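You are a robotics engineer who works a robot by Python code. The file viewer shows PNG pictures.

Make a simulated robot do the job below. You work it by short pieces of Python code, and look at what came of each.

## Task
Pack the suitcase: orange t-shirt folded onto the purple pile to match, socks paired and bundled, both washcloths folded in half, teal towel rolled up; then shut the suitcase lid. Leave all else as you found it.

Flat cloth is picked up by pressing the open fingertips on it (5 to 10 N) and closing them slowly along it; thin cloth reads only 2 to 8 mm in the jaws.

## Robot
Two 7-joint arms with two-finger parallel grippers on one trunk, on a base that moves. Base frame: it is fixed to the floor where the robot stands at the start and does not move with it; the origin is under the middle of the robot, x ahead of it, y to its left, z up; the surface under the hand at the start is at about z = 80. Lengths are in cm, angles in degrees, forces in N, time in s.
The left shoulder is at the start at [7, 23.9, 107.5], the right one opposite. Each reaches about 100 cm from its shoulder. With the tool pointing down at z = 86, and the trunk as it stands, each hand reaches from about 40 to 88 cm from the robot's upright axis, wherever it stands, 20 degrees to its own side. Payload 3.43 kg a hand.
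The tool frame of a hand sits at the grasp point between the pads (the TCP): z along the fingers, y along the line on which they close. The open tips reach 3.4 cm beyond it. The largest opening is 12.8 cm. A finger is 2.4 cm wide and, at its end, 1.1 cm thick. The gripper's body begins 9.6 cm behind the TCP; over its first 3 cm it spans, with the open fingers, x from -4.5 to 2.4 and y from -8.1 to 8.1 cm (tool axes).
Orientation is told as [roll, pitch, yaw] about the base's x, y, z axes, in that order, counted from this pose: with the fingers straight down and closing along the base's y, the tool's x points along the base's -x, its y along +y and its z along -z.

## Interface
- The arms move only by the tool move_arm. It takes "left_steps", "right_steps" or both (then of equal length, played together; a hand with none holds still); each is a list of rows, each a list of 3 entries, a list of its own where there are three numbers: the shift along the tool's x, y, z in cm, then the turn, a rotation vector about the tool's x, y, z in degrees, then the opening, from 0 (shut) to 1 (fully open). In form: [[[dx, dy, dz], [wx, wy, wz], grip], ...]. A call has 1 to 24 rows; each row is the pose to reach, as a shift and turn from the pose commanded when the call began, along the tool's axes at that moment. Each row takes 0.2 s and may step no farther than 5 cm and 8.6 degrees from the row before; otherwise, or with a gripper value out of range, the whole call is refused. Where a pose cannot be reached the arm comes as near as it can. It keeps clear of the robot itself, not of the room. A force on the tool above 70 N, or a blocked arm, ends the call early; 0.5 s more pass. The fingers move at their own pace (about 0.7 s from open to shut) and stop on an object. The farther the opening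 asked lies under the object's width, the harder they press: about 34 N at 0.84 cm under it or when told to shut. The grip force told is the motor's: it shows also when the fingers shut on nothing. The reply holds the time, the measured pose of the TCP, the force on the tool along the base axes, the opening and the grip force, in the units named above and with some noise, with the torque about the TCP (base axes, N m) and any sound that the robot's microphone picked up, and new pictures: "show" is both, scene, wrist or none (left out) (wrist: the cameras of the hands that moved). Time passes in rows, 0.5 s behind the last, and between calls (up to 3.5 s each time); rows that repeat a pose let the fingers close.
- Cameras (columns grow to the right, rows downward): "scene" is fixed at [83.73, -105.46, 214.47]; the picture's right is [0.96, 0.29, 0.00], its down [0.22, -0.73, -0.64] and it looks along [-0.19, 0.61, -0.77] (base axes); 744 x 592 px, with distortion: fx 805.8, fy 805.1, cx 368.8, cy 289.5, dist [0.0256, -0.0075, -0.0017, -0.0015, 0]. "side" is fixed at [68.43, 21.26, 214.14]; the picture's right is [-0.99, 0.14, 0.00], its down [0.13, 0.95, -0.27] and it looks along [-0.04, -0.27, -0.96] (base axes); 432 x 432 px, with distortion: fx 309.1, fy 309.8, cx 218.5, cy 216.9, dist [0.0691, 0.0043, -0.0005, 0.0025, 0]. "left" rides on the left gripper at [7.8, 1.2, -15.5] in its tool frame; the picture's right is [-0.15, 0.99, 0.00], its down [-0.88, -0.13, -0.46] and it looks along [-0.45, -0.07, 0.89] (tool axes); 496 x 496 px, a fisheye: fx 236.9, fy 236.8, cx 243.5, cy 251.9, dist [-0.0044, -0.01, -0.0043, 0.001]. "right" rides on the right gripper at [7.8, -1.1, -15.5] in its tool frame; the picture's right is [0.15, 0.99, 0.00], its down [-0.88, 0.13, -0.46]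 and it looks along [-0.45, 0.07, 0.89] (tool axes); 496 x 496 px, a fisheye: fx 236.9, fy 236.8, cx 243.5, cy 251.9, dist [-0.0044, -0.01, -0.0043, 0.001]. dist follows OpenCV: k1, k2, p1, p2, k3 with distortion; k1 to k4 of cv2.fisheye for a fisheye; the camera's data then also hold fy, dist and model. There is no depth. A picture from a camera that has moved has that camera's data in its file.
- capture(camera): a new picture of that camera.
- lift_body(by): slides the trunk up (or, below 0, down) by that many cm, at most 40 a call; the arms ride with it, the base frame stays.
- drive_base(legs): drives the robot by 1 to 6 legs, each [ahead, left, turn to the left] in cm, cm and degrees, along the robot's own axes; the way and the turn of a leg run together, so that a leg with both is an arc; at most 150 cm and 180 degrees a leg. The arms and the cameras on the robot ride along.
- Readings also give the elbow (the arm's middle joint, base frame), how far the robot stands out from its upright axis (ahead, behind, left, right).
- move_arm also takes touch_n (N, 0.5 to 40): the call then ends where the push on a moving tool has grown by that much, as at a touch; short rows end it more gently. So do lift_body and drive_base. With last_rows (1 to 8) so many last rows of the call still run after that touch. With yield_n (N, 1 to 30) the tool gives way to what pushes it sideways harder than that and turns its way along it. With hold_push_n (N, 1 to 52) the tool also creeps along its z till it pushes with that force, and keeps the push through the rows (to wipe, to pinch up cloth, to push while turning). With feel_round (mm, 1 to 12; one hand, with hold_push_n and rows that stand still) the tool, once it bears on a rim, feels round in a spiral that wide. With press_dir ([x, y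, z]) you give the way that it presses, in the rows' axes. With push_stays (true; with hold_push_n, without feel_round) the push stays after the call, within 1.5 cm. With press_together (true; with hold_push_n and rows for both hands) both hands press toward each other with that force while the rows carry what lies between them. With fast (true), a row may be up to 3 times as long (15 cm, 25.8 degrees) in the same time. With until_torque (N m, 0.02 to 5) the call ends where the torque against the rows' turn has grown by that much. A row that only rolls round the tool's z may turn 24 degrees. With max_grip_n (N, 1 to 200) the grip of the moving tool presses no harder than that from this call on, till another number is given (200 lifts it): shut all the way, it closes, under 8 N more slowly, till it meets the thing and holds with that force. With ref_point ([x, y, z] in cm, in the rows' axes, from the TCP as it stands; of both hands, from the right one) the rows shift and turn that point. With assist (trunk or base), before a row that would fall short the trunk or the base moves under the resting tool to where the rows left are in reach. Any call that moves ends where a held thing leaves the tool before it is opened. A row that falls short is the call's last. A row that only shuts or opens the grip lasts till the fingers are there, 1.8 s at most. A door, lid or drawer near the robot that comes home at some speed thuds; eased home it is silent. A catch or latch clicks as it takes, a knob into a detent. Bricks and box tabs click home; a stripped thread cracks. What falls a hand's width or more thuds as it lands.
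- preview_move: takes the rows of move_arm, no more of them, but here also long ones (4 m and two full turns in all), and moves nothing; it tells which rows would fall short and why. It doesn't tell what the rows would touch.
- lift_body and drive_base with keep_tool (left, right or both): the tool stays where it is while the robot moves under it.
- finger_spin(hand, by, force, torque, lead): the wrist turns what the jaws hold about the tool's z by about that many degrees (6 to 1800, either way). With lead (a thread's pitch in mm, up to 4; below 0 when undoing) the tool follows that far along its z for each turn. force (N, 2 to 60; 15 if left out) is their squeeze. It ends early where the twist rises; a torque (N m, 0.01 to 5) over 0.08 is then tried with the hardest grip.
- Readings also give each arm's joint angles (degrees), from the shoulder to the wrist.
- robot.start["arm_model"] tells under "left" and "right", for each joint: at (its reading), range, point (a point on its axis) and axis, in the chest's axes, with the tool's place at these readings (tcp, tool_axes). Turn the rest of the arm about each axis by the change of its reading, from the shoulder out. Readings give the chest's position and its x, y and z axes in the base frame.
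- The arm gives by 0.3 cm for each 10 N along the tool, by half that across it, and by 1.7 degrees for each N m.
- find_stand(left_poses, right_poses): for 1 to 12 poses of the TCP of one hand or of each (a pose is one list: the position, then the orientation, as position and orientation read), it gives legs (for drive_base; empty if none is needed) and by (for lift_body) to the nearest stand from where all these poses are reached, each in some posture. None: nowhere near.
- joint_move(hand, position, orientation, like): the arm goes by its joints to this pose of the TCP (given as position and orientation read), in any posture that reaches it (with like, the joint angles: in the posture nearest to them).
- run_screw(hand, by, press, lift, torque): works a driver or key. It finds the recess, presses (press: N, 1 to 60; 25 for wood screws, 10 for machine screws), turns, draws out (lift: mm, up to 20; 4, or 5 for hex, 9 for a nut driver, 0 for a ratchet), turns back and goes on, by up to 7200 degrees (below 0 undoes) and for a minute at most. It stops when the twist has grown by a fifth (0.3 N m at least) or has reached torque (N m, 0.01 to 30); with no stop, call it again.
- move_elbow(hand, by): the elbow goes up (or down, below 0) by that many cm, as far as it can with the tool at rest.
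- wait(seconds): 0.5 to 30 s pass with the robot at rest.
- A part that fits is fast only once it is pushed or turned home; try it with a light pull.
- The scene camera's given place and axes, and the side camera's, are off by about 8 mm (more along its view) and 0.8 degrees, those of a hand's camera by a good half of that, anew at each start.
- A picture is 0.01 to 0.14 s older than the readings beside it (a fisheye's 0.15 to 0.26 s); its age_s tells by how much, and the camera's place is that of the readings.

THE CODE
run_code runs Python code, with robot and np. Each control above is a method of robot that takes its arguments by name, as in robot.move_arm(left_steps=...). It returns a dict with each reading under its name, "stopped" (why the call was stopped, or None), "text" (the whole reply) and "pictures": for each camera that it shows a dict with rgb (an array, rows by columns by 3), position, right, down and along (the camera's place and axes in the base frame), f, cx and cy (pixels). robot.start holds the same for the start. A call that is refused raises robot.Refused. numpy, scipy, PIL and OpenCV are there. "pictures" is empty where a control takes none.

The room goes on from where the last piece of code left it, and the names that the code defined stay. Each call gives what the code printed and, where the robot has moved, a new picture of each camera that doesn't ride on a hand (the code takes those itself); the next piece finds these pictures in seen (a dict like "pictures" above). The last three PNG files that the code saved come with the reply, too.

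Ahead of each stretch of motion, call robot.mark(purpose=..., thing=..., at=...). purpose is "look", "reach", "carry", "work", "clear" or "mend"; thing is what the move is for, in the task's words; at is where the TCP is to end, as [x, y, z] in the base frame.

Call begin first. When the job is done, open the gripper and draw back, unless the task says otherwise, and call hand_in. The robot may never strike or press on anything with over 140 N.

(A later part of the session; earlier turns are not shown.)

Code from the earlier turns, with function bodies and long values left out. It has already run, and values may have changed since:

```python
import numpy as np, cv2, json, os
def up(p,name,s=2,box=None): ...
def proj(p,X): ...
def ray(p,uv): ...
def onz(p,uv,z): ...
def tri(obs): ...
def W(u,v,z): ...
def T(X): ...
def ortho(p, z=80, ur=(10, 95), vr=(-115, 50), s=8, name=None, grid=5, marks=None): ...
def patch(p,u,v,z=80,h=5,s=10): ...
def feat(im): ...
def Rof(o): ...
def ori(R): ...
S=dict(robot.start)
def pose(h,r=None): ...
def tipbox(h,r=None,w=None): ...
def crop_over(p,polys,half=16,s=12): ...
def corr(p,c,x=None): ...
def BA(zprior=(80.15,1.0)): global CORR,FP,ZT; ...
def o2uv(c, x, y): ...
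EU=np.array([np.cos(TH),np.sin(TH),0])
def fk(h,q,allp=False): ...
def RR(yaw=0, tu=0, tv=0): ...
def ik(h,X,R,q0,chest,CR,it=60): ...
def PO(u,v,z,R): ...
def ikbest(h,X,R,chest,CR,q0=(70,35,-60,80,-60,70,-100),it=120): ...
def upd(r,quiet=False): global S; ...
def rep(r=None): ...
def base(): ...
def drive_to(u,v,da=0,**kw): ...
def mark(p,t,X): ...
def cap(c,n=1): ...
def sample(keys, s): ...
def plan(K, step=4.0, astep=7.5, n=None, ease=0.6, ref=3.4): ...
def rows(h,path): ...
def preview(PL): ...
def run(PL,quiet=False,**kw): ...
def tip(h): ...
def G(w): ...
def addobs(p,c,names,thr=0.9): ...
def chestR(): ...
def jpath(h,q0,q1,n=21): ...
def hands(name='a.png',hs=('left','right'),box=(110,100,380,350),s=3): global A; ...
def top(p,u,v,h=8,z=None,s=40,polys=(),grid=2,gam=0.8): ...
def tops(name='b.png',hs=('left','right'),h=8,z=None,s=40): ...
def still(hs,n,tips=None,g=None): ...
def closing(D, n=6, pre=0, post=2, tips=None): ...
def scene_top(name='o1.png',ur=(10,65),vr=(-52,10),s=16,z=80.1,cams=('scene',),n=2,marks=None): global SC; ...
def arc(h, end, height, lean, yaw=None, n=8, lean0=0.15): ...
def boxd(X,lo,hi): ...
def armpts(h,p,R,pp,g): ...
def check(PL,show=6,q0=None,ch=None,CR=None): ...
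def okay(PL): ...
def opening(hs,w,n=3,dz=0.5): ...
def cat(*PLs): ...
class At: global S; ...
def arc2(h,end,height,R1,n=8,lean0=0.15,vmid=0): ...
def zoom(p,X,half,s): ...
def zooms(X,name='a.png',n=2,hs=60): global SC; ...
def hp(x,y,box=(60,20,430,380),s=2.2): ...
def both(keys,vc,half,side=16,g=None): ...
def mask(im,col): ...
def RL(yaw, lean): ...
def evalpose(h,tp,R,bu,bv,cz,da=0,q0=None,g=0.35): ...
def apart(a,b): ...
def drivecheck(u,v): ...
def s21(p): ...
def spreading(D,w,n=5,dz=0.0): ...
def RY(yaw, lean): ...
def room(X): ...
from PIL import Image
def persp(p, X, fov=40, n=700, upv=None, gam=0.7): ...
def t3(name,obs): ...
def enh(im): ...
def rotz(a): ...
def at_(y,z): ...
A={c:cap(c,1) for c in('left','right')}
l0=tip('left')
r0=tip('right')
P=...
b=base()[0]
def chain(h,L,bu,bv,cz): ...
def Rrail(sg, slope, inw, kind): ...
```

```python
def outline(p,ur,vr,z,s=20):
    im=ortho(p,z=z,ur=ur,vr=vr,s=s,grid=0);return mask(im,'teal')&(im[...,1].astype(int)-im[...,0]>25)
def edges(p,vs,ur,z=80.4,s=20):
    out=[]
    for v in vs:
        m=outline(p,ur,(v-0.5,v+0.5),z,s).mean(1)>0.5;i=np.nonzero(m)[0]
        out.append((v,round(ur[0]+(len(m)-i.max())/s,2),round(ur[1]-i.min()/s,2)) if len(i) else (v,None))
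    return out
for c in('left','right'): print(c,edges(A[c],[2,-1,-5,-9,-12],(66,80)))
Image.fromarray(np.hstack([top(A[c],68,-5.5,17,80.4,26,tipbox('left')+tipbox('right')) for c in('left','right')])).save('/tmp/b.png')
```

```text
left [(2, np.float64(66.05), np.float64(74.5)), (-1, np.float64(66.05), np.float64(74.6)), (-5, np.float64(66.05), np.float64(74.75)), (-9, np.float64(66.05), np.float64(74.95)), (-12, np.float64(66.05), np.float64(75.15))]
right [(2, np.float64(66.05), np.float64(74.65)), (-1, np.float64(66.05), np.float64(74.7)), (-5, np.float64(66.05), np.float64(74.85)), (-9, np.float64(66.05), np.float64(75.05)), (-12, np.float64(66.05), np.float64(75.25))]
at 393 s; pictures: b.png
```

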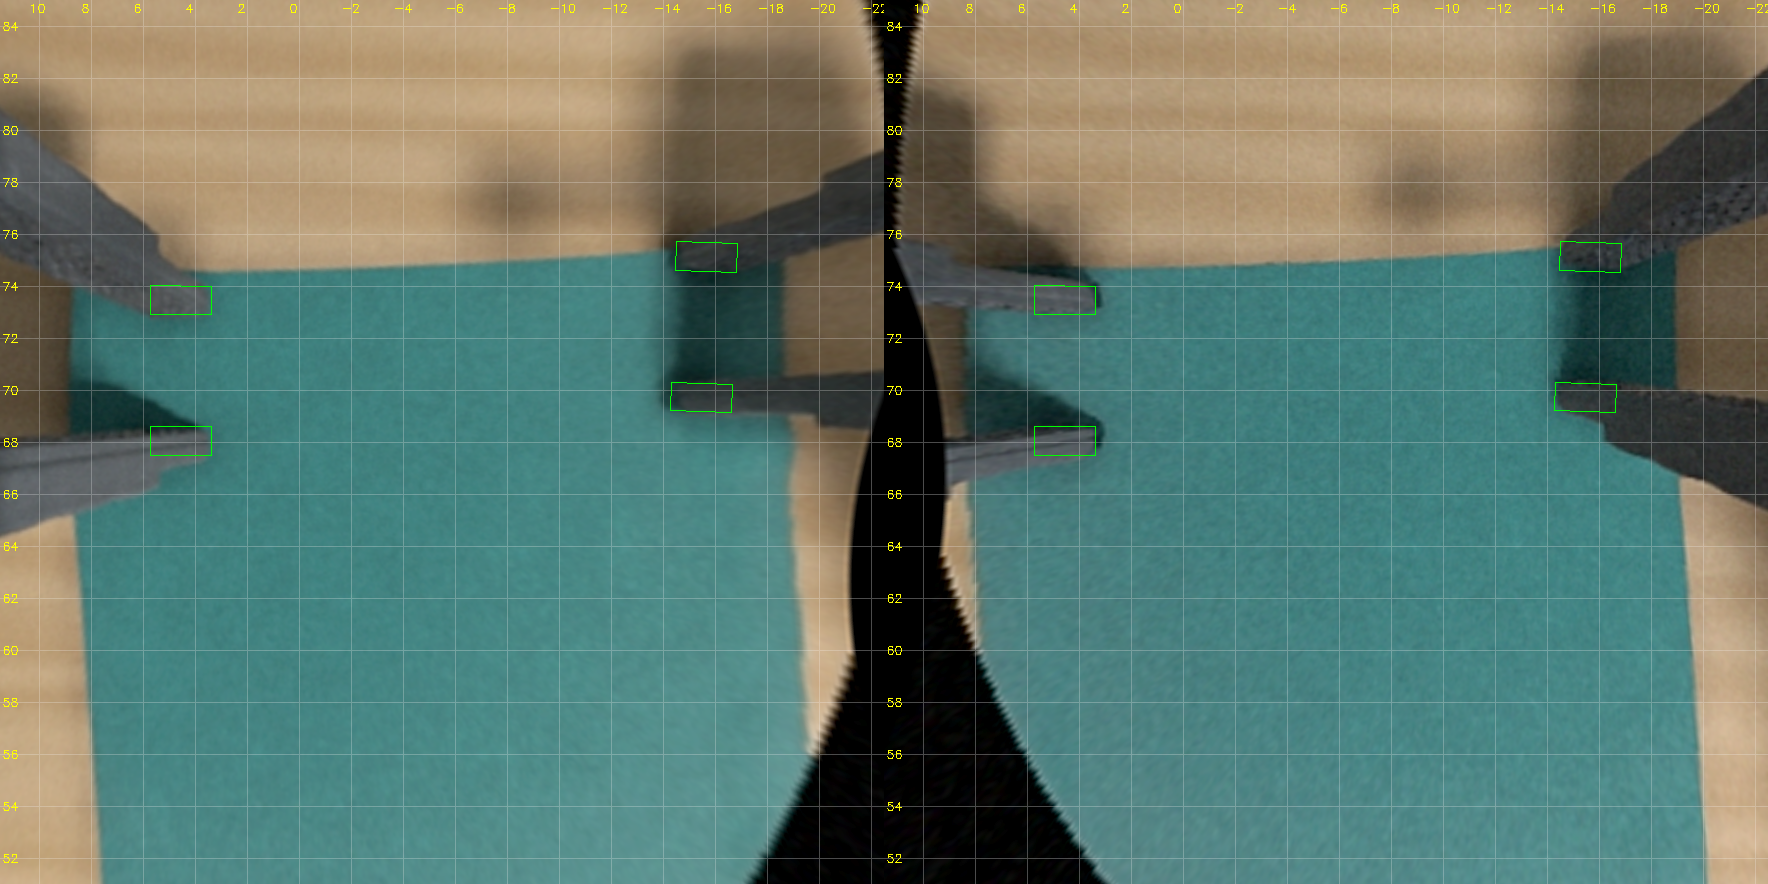

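```python
l0=tip('left');r0=tip('right')
Rl=RL(92.7,-12);Rr=RL(-87.3,-12)
P1=plan({'left':[(W(l0[0],l0[1],81.8),None,None),(W(69.05,3.8,81.9),Rl,G(9)),(W(69.05,3.75,81.3),Rl,G(9))],'right':[(W(r0[0],r0[1],81.8),None,None),(W(69.85,-14,81.9),Rr,G(9)),(W(69.85,-13.95,81.3),Rr,G(9))]},n=6)
P1=cat(P1,{h:[P1[h][-1]] for h in P1})
if okay(P1):
    mark('reach','teal towel',P1['left'][-1][0])
    run(P1)
    P=closing({'left':np.zeros(3),'right':np.zeros(3)},n=10,pre=4,post=3,tips={'left':W(69.05,3.7,80.85),'right':W(69.85,-13.9,80.85)})
    mark('work','teal towel',P['left'][-1][0])
    run(P,hold_push_n=6)
    hands('/tmp/a.png',box=(40,0,456,400),s=2.2)
    zooms(W(69,-15,82),'/tmp/c.png',n=2,hs=50)
```

```text
chk left ikerr 0.0 margin (33, np.int64(2)) {} qend [75, 13, -91, 48, -88, 69, -54]
 chk right ikerr 0.0 margin (27, np.int64(4)) {} qend [75, 12, -91, 42, -86, 71, -64]
 chk arms apart 4.8 row 5
7 rows: every row is in reach
t 395.9 stopped: None {}
  l tcp [69.02  4.74 84.32] tip [69.06  4.06 80.99] zax [ 0.01 -0.2  -0.98] yax [-1.   -0.05 -0.  ] F [0.3 1.2 0.3] w 8.99 gf 0.2 q [75, 14, -91, 50, -89, 69, -53]
  r tcp [ 69.79 -14.6   84.66] tip [ 69.77 -13.89  81.34] zax [-0.01  0.21 -0.98] yax [1.   0.05 0.  ] F [ 0.1  0.8 -0.1] w 9.01 gf 0.0 q [75, 13, -91, 45, -87, 70, -62]
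t 400.2 stopped: None {}
  l tcp [69.03  4.21 83.9 ] tip [69.08  3.52 80.57] zax [ 0.01 -0.21 -0.98] yax [-1.   -0.05 -0.  ] F [0.1 0.4 6.6] w 1.19 gf 31.4 q [74, 13, -91, 49, -89, 69, -53]
  r tcp [ 69.88 -14.45  83.94] tip [ 69.86 -13.73  80.62] zax [-0.    0.21 -0.98] yax [1.   0.05 0.01] F [1.6 1.  6.1] w 1.17 gf 31.2 q [74, 12, -91, 43, -87, 70, -64]
at 400 s; pictures: scene, side, a.png, c.png
```

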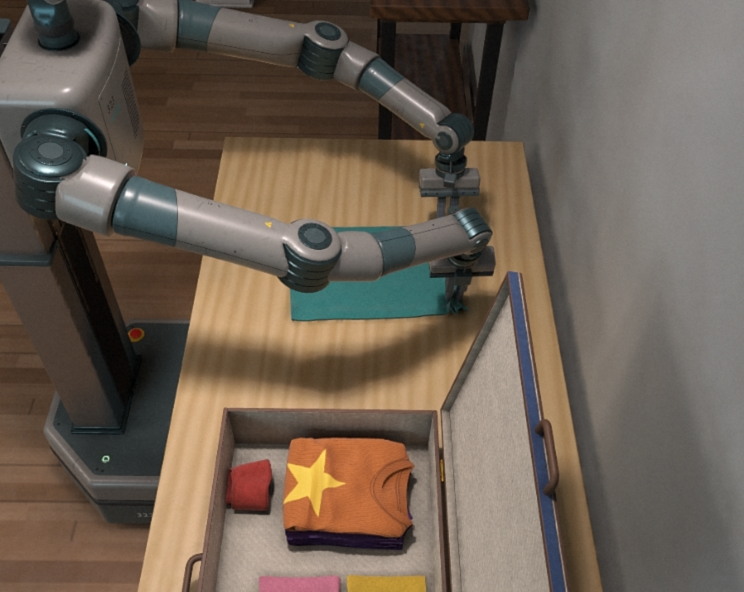

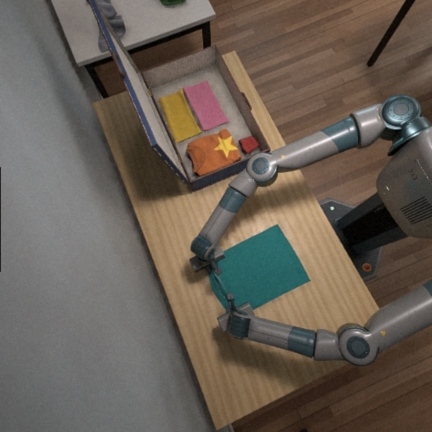

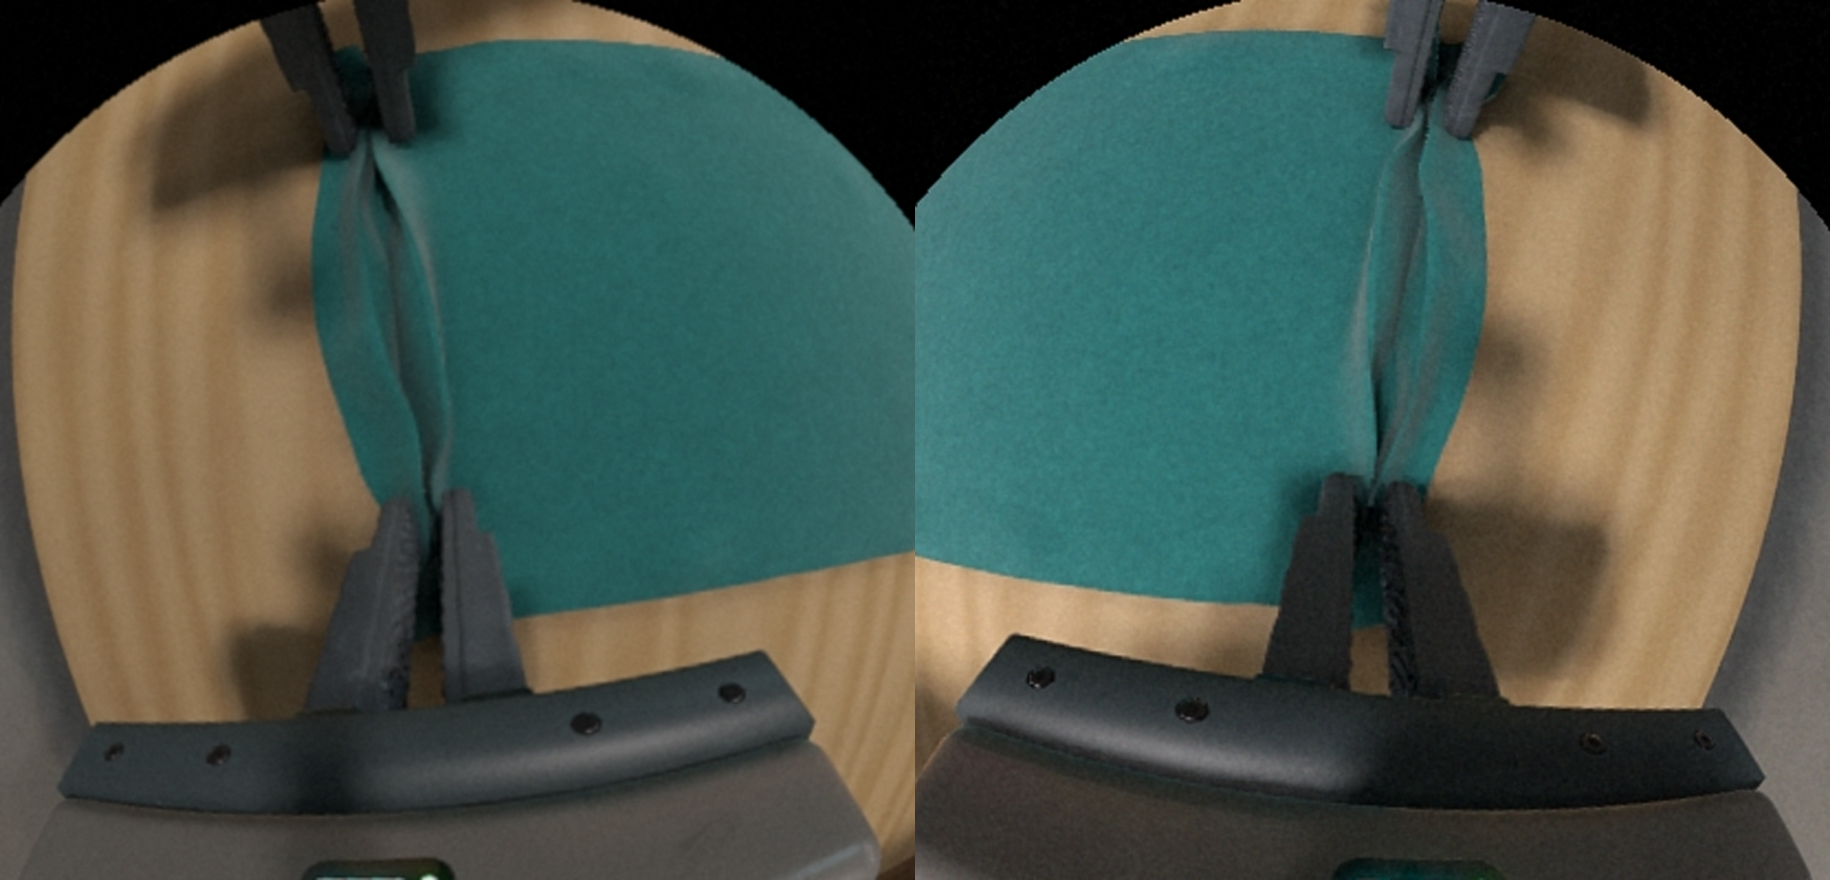

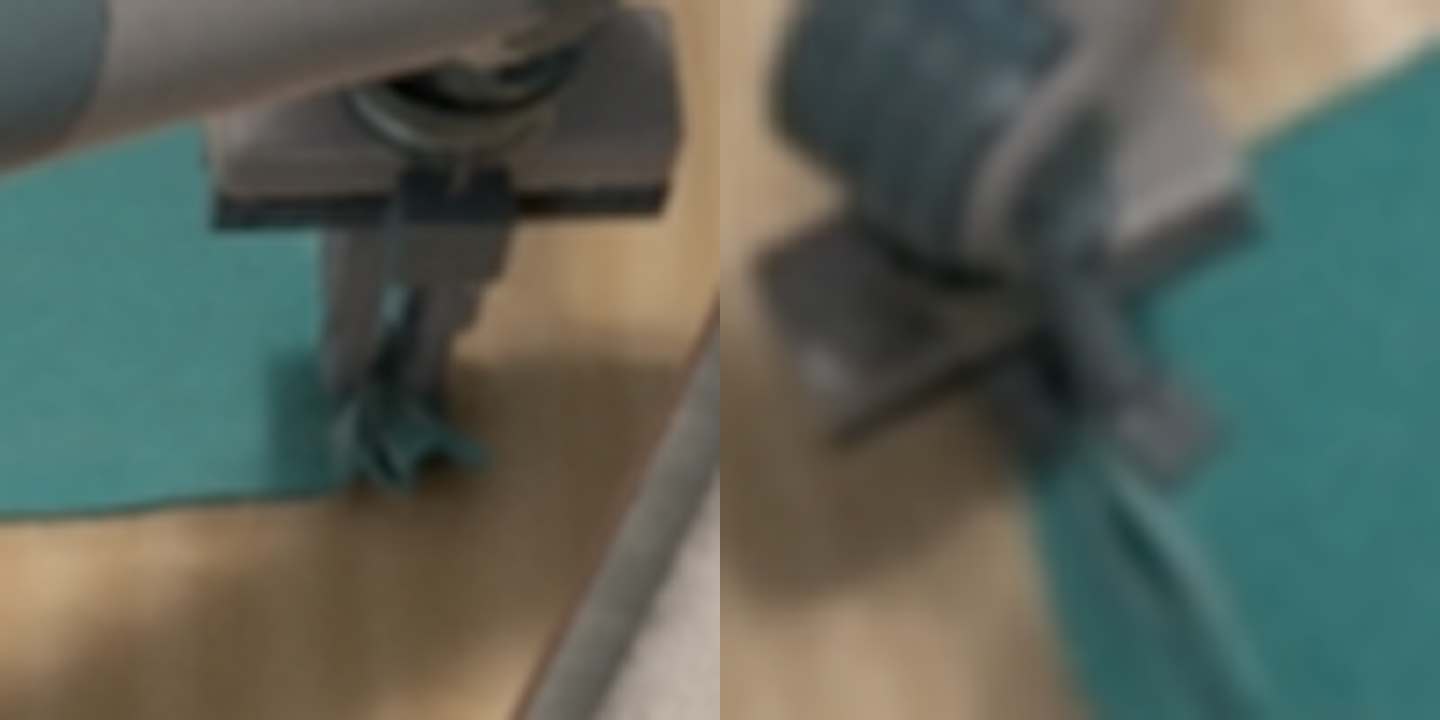

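```python
def gather(w0,ws,fixed):
    # rows that take the opening from w0 through ws while one finger stays put; fixed=+1: the +u finger, -1: the -u finger, 0: even
    out={}
    for h in('left','right'):
        p,R=pose(h);y=R[:,1]*np.sign(R[:,1]@EU)
        out[h]=[(p+fixed*y*(w0-max(w,0.6))/2,R,G(w)) for w in ws]
    return out
mark('mend','teal towel',pose('left')[0])
P=gather(1.2,[1.8,3,4.2,5.4,6.6,7.8,8.8,9.1,9.1],0)
run(P,hold_push_n=4)
hands('/tmp/a.png',box=(40,0,456,400),s=2.2)
```

```text
t 402.9 stopped: None {}
  l tcp [69.03  4.23 83.92] tip [69.08  3.54 80.59] zax [ 0.01 -0.2  -0.98] yax [-1.   -0.05 -0.  ] F [0.6 0.2 3.9] w 9.07 gf 0.0 q [74, 13, -91, 49, -89, 69, -53]
  r tcp [ 69.89 -14.47  83.92] tip [ 69.86 -13.76  80.6 ] zax [-0.01  0.21 -0.98] yax [1.   0.05 0.  ] F [0.5 1.1 4. ] w 9.03 gf 0.1 q [74, 12, -91, 43, -87, 70, -64]
at 403 s; pictures: scene, side, a.png
```

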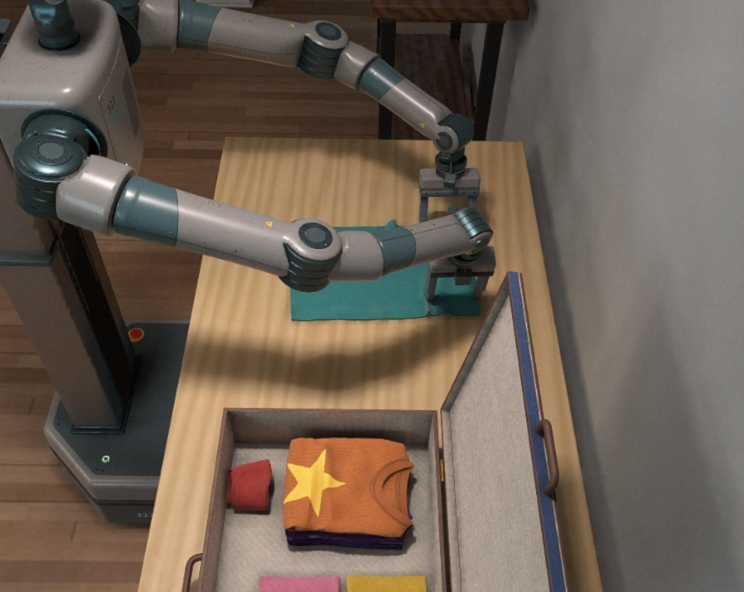

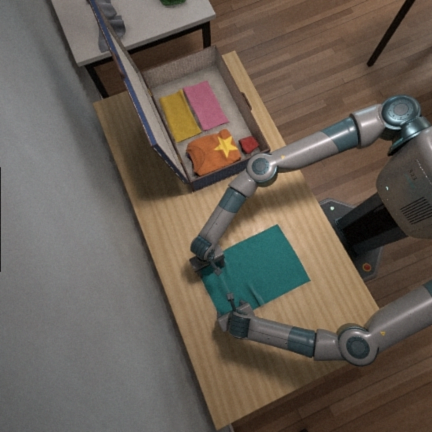

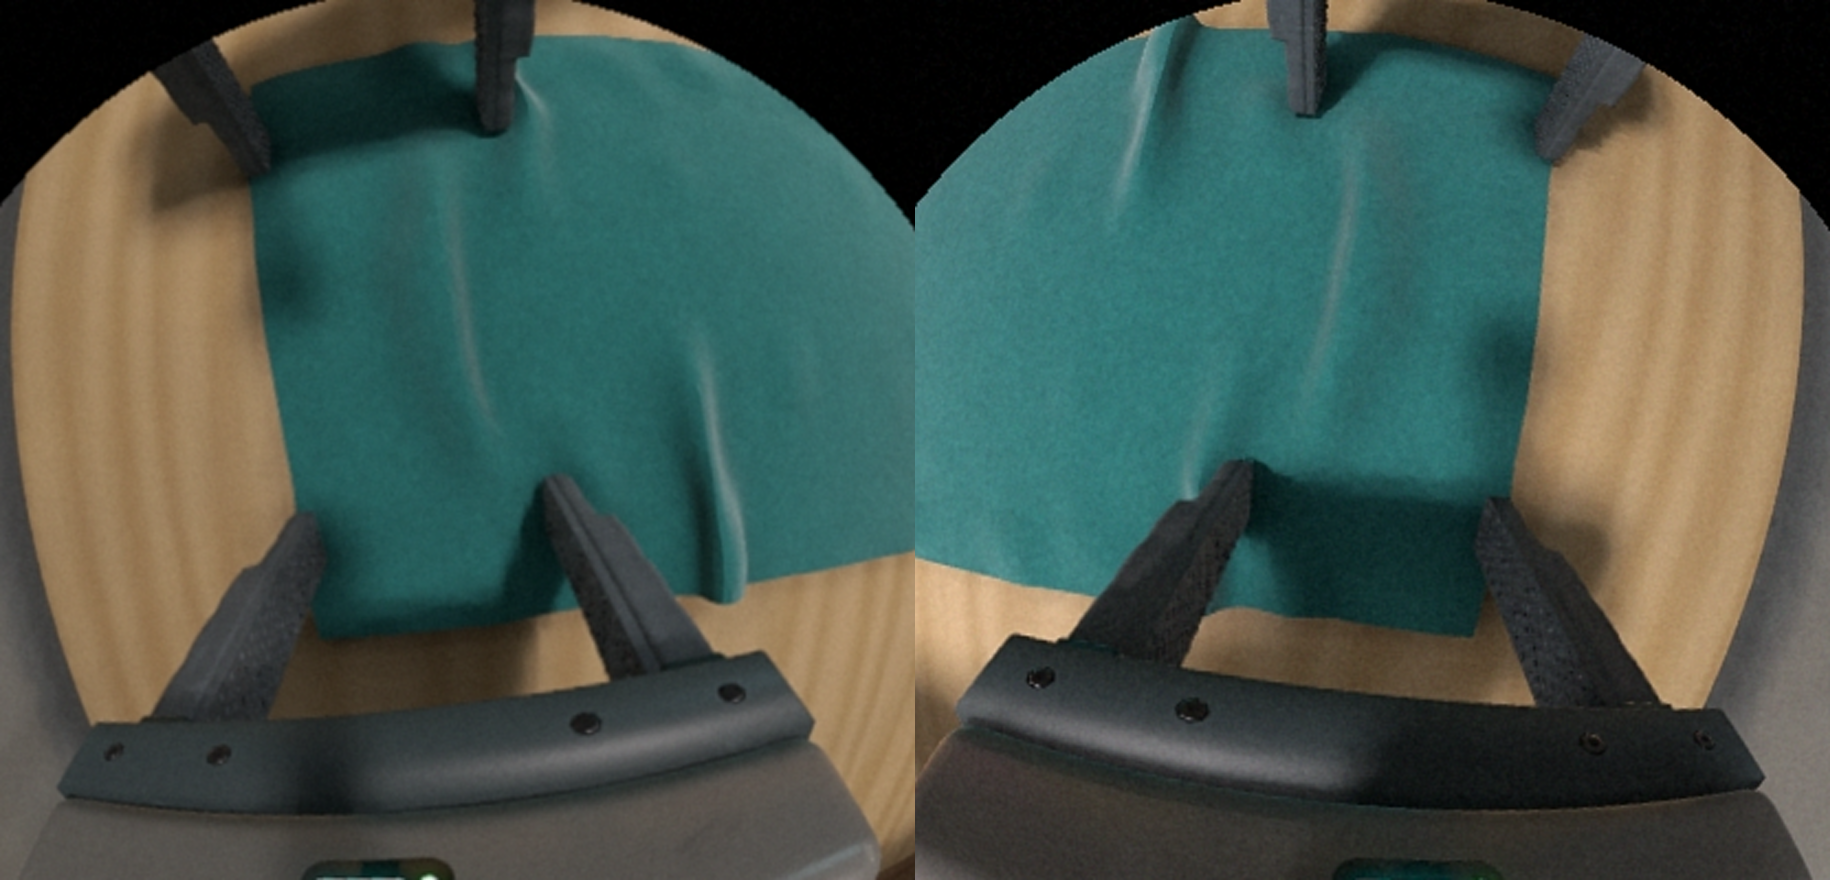

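```python
mark('work','teal towel',pose('left')[0]-4.2*EU)
P=gather(9.1,[8.75,8.4,8.05,7.7,7.3,6.9,6.4,5.9,5.4,5.0,5.0],-1)
run(P,hold_push_n=5)
hands('/tmp/a.png',box=(40,0,456,400),s=2.2)
zooms(W(68,-15,82),'/tmp/c.png',n=2,hs=50)
```

```text
t 405.6 stopped: None {}
  l tcp [67.1   4.14 83.91] tip [67.16  3.43 80.58] zax [ 0.02 -0.21 -0.98] yax [-1.   -0.05 -0.01] F [2.  1.8 5.9] w 4.96 gf 0.0 q [74, 17, -92, 57, -91, 68, -48]
  r tcp [ 67.88 -14.56  83.9 ] tip [ 67.86 -13.85  80.57] zax [-0.    0.21 -0.98] yax [1.   0.05 0.01] F [2.4 0.4 5. ] w 4.98 gf 0.0 q [74, 16, -92, 52, -88, 69, -58]
at 406 s; pictures: scene, side, a.png, c.png
```

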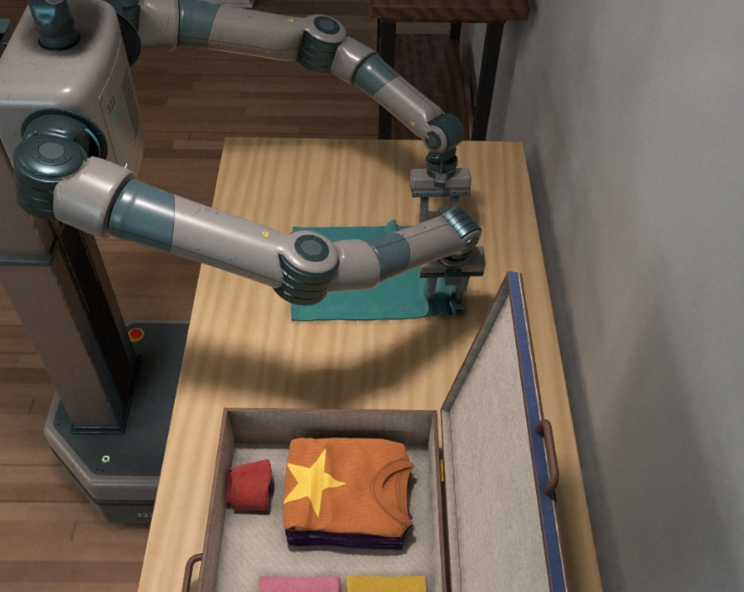

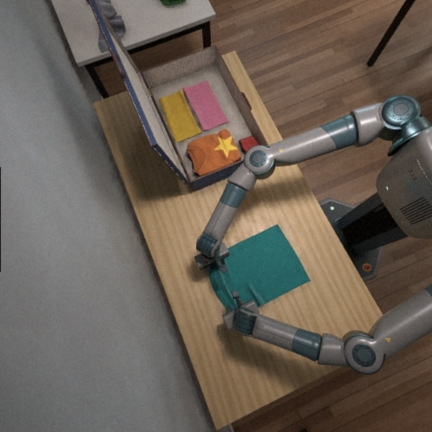

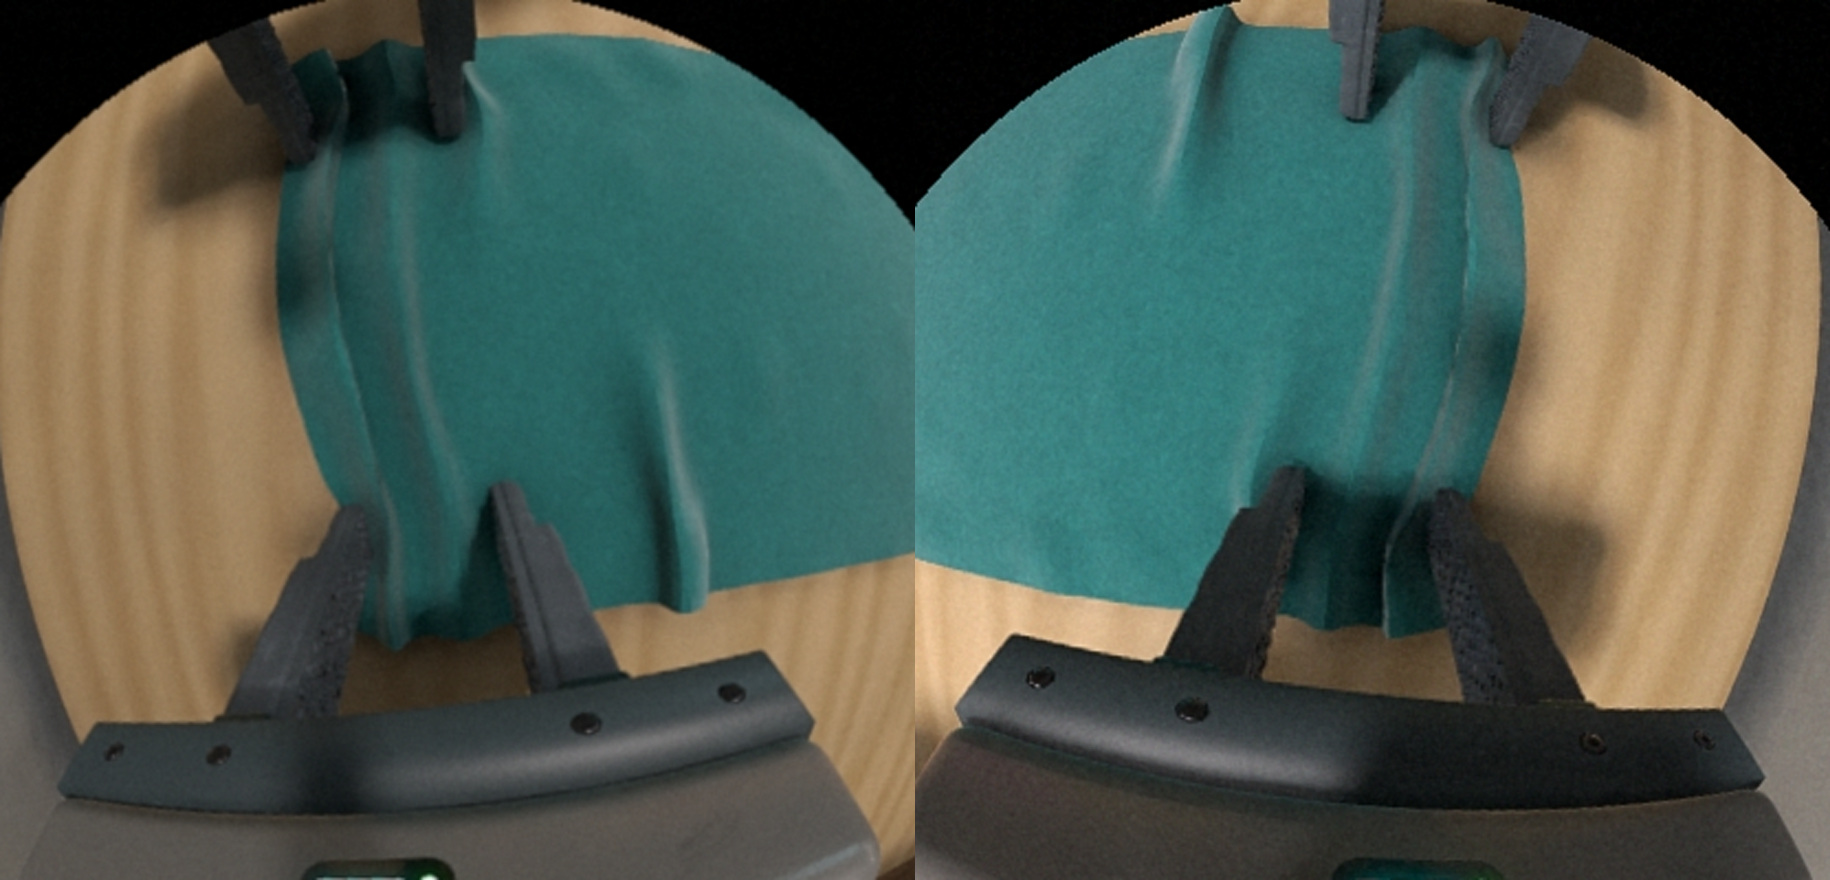

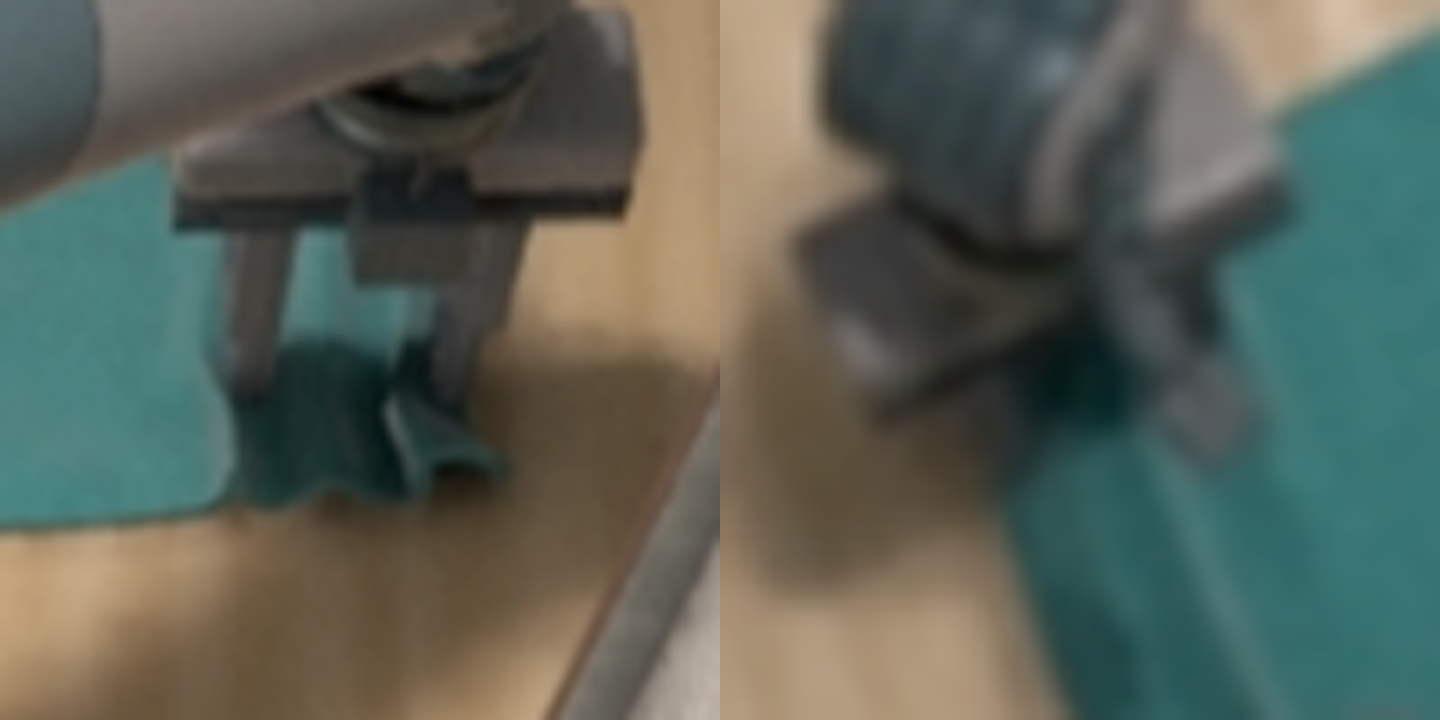

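```python
P1=gather(5.0,[6,7.4,8.8,9.1],-1)
mark('mend','teal towel',W(69,3.7,84))
with At(P1):
    P2=plan({'left':[(W(69.1,3.7,82),Rl,None),(W(69.1,3.9,82.6),Rl,G(4.4))],'right':[(W(69.9,-13.9,82),Rr,None),(W(69.9,-14.1,82.6),Rr,G(4.4))]},n=4)
run(cat(P1,P2))
hands('/tmp/a.png',box=(40,0,456,400),s=2.2)
for c in('left','right'): print(c,edges(A[c],[7,2,-1,-5,-9,-12,-17],(66,80)))
Image.fromarray(np.hstack([top(A[c],68,-5.5,17,80.4,26,tipbox('left')+tipbox('right')) for c in('left','right')])).save('/tmp/b.png')
```

```text
t 407.8 stopped: None {}
  l tcp [68.9   4.56 85.58] tip [68.92  3.88 82.25] zax [ 0.01 -0.2  -0.98] yax [-1.   -0.05  0.  ] F [-0.1  0.5 -0.1] w 4.46 gf 0.0 q [76, 15, -91, 51, -89, 70, -52]
  r tcp [ 69.89 -14.83  85.6 ] tip [ 69.84 -14.12  82.28] zax [-0.02  0.21 -0.98] yax [ 1.    0.05 -0.01] F [ 0.4  0.8 -0.4] w 4.37 gf 0.0 q [76, 13, -91, 45, -86, 72, -62]
left [(7, np.float64(66.95), np.float64(71.75)), (2, np.float64(66.05), np.float64(74.1)), (-1, np.float64(66.05), np.float64(74.5)), (-5, np.float64(66.05), np.float64(74.9)), (-9, np.float64(66.05), np.float64(74.9)), (-12, np.float64(66.05), np.float64(74.8)), (-17, np.float64(66.05), np.float64(72.0))]
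right [(7, np.float64(68.7), np.float64(71.5)), (2, np.float64(66.05), np.float64(74.25)), (-1, np.float64(66.05), np.float64(74.65)), (-5, np.float64(66.05), np.float64(75.05)), (-9, np.float64(66.05), np.float64(75.1)), (-12, np.float64(66.05), np.float64(75.0)), (-17, np.float64(67.9), np.float64(73.0))]
at 408 s; pictures: scene, side, a.png, b.png
```

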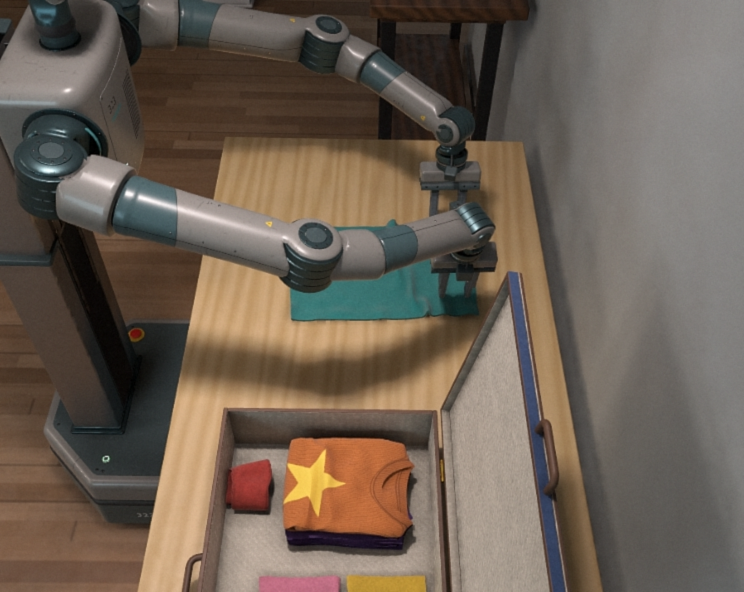

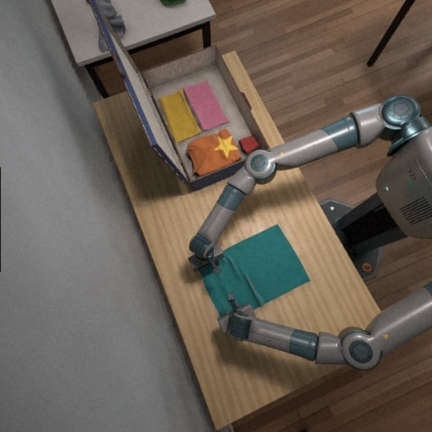

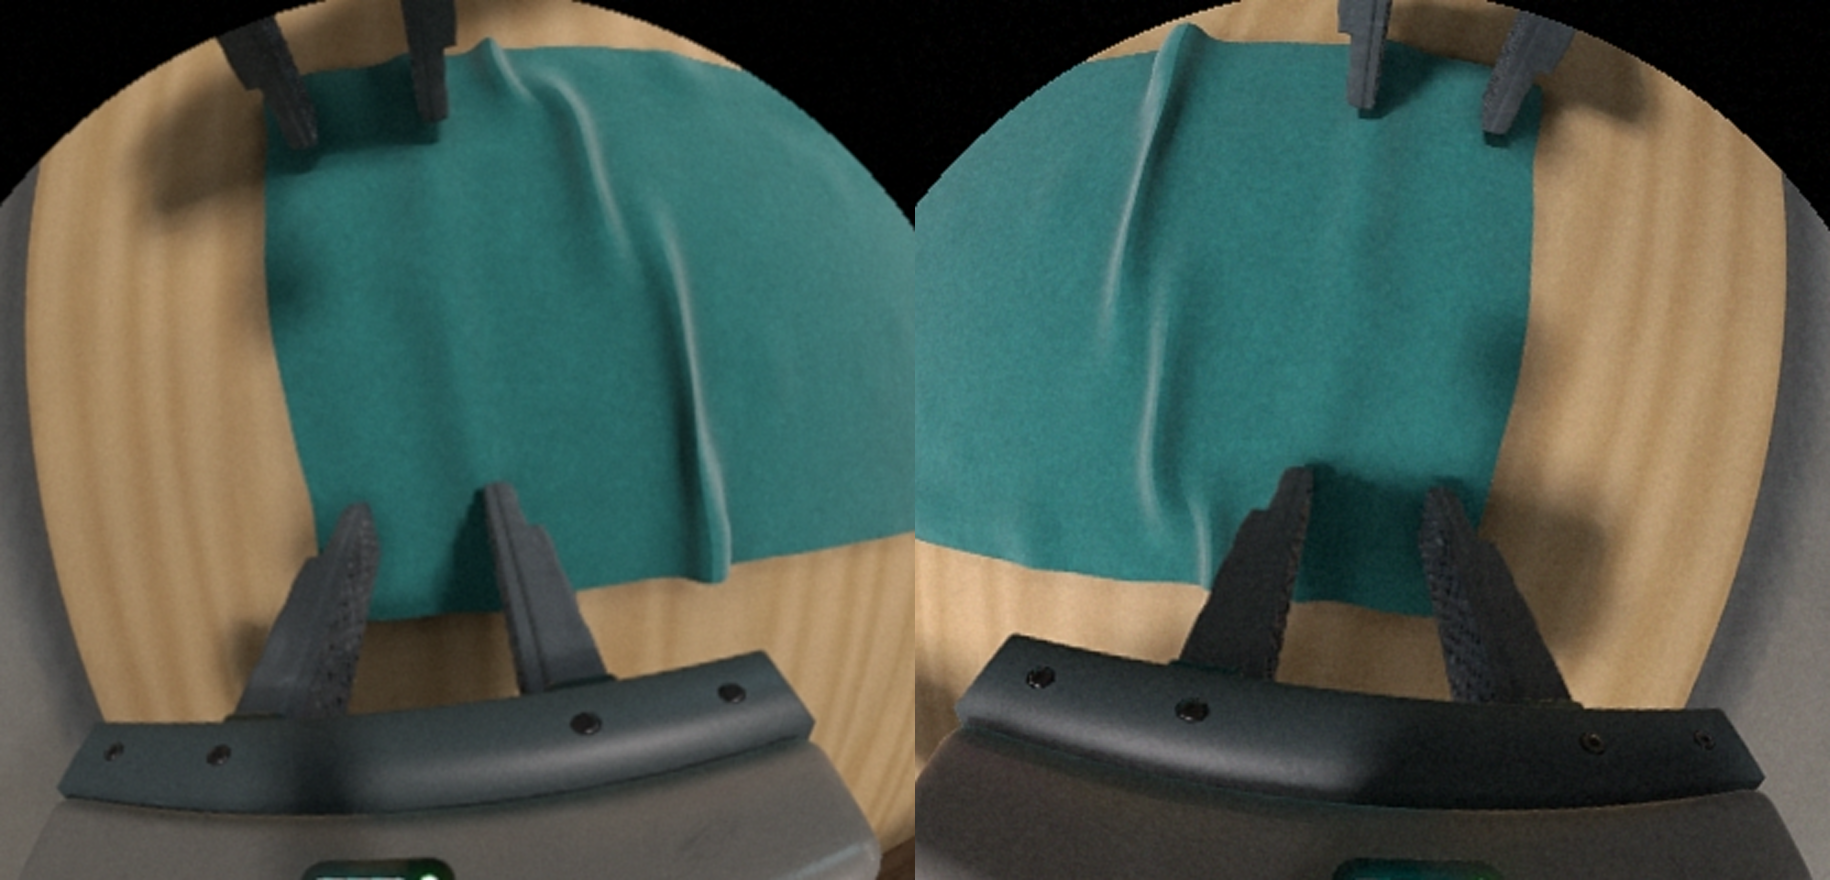

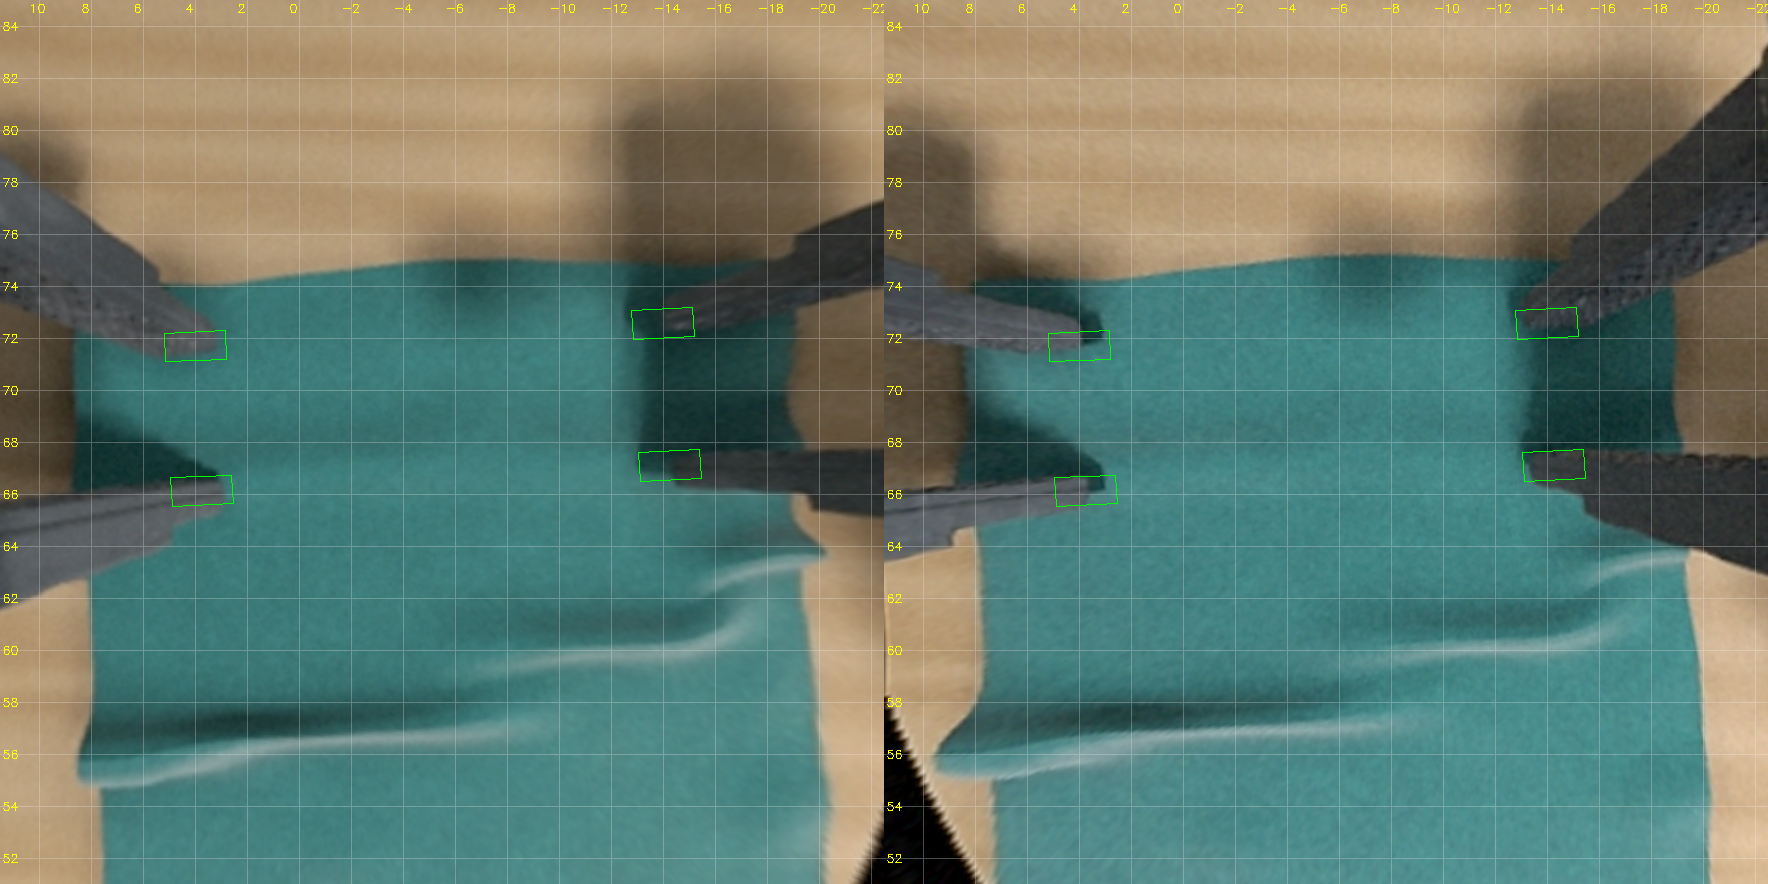

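```python
P=cat(still(('left','right'),2,tips={'left':W(68.5,3.75,81.3),'right':W(69.3,-13.95,81.3)},g=G(4.4)))
mark('work','teal towel',W(68.5,4.3,84))
P2=closing({'left':np.zeros(3),'right':np.zeros(3)},n=8,pre=4,post=3,tips={'left':W(68.5,3.7,80.8),'right':W(69.3,-13.9,80.8)})
run(cat(P,P2),hold_push_n=6.5)
hands('/tmp/a.png',box=(40,0,456,400),s=2.2)
zooms(W(68,-15,82),'/tmp/c.png',n=2,hs=50)
```

```text
t 416.4 stopped: None {}
  l tcp [68.51  4.23 83.89] tip [68.55  3.54 80.56] zax [ 0.01 -0.2  -0.98] yax [-1.   -0.04 -0.  ] F [1.3 0.9 5.9] w 0.66 gf 6.4 q [74, 14, -91, 50, -89, 69, -53]
  r tcp [ 69.28 -14.48  83.88] tip [ 69.25 -13.79  80.55] zax [-0.01  0.2  -0.98] yax [ 1.    0.05 -0.  ] F [-0.2  0.1  6.6] w 0.68 gf 6.0 q [74, 12, -91, 45, -87, 70, -62]
at 416 s; pictures: scene, side, a.png, c.png
```

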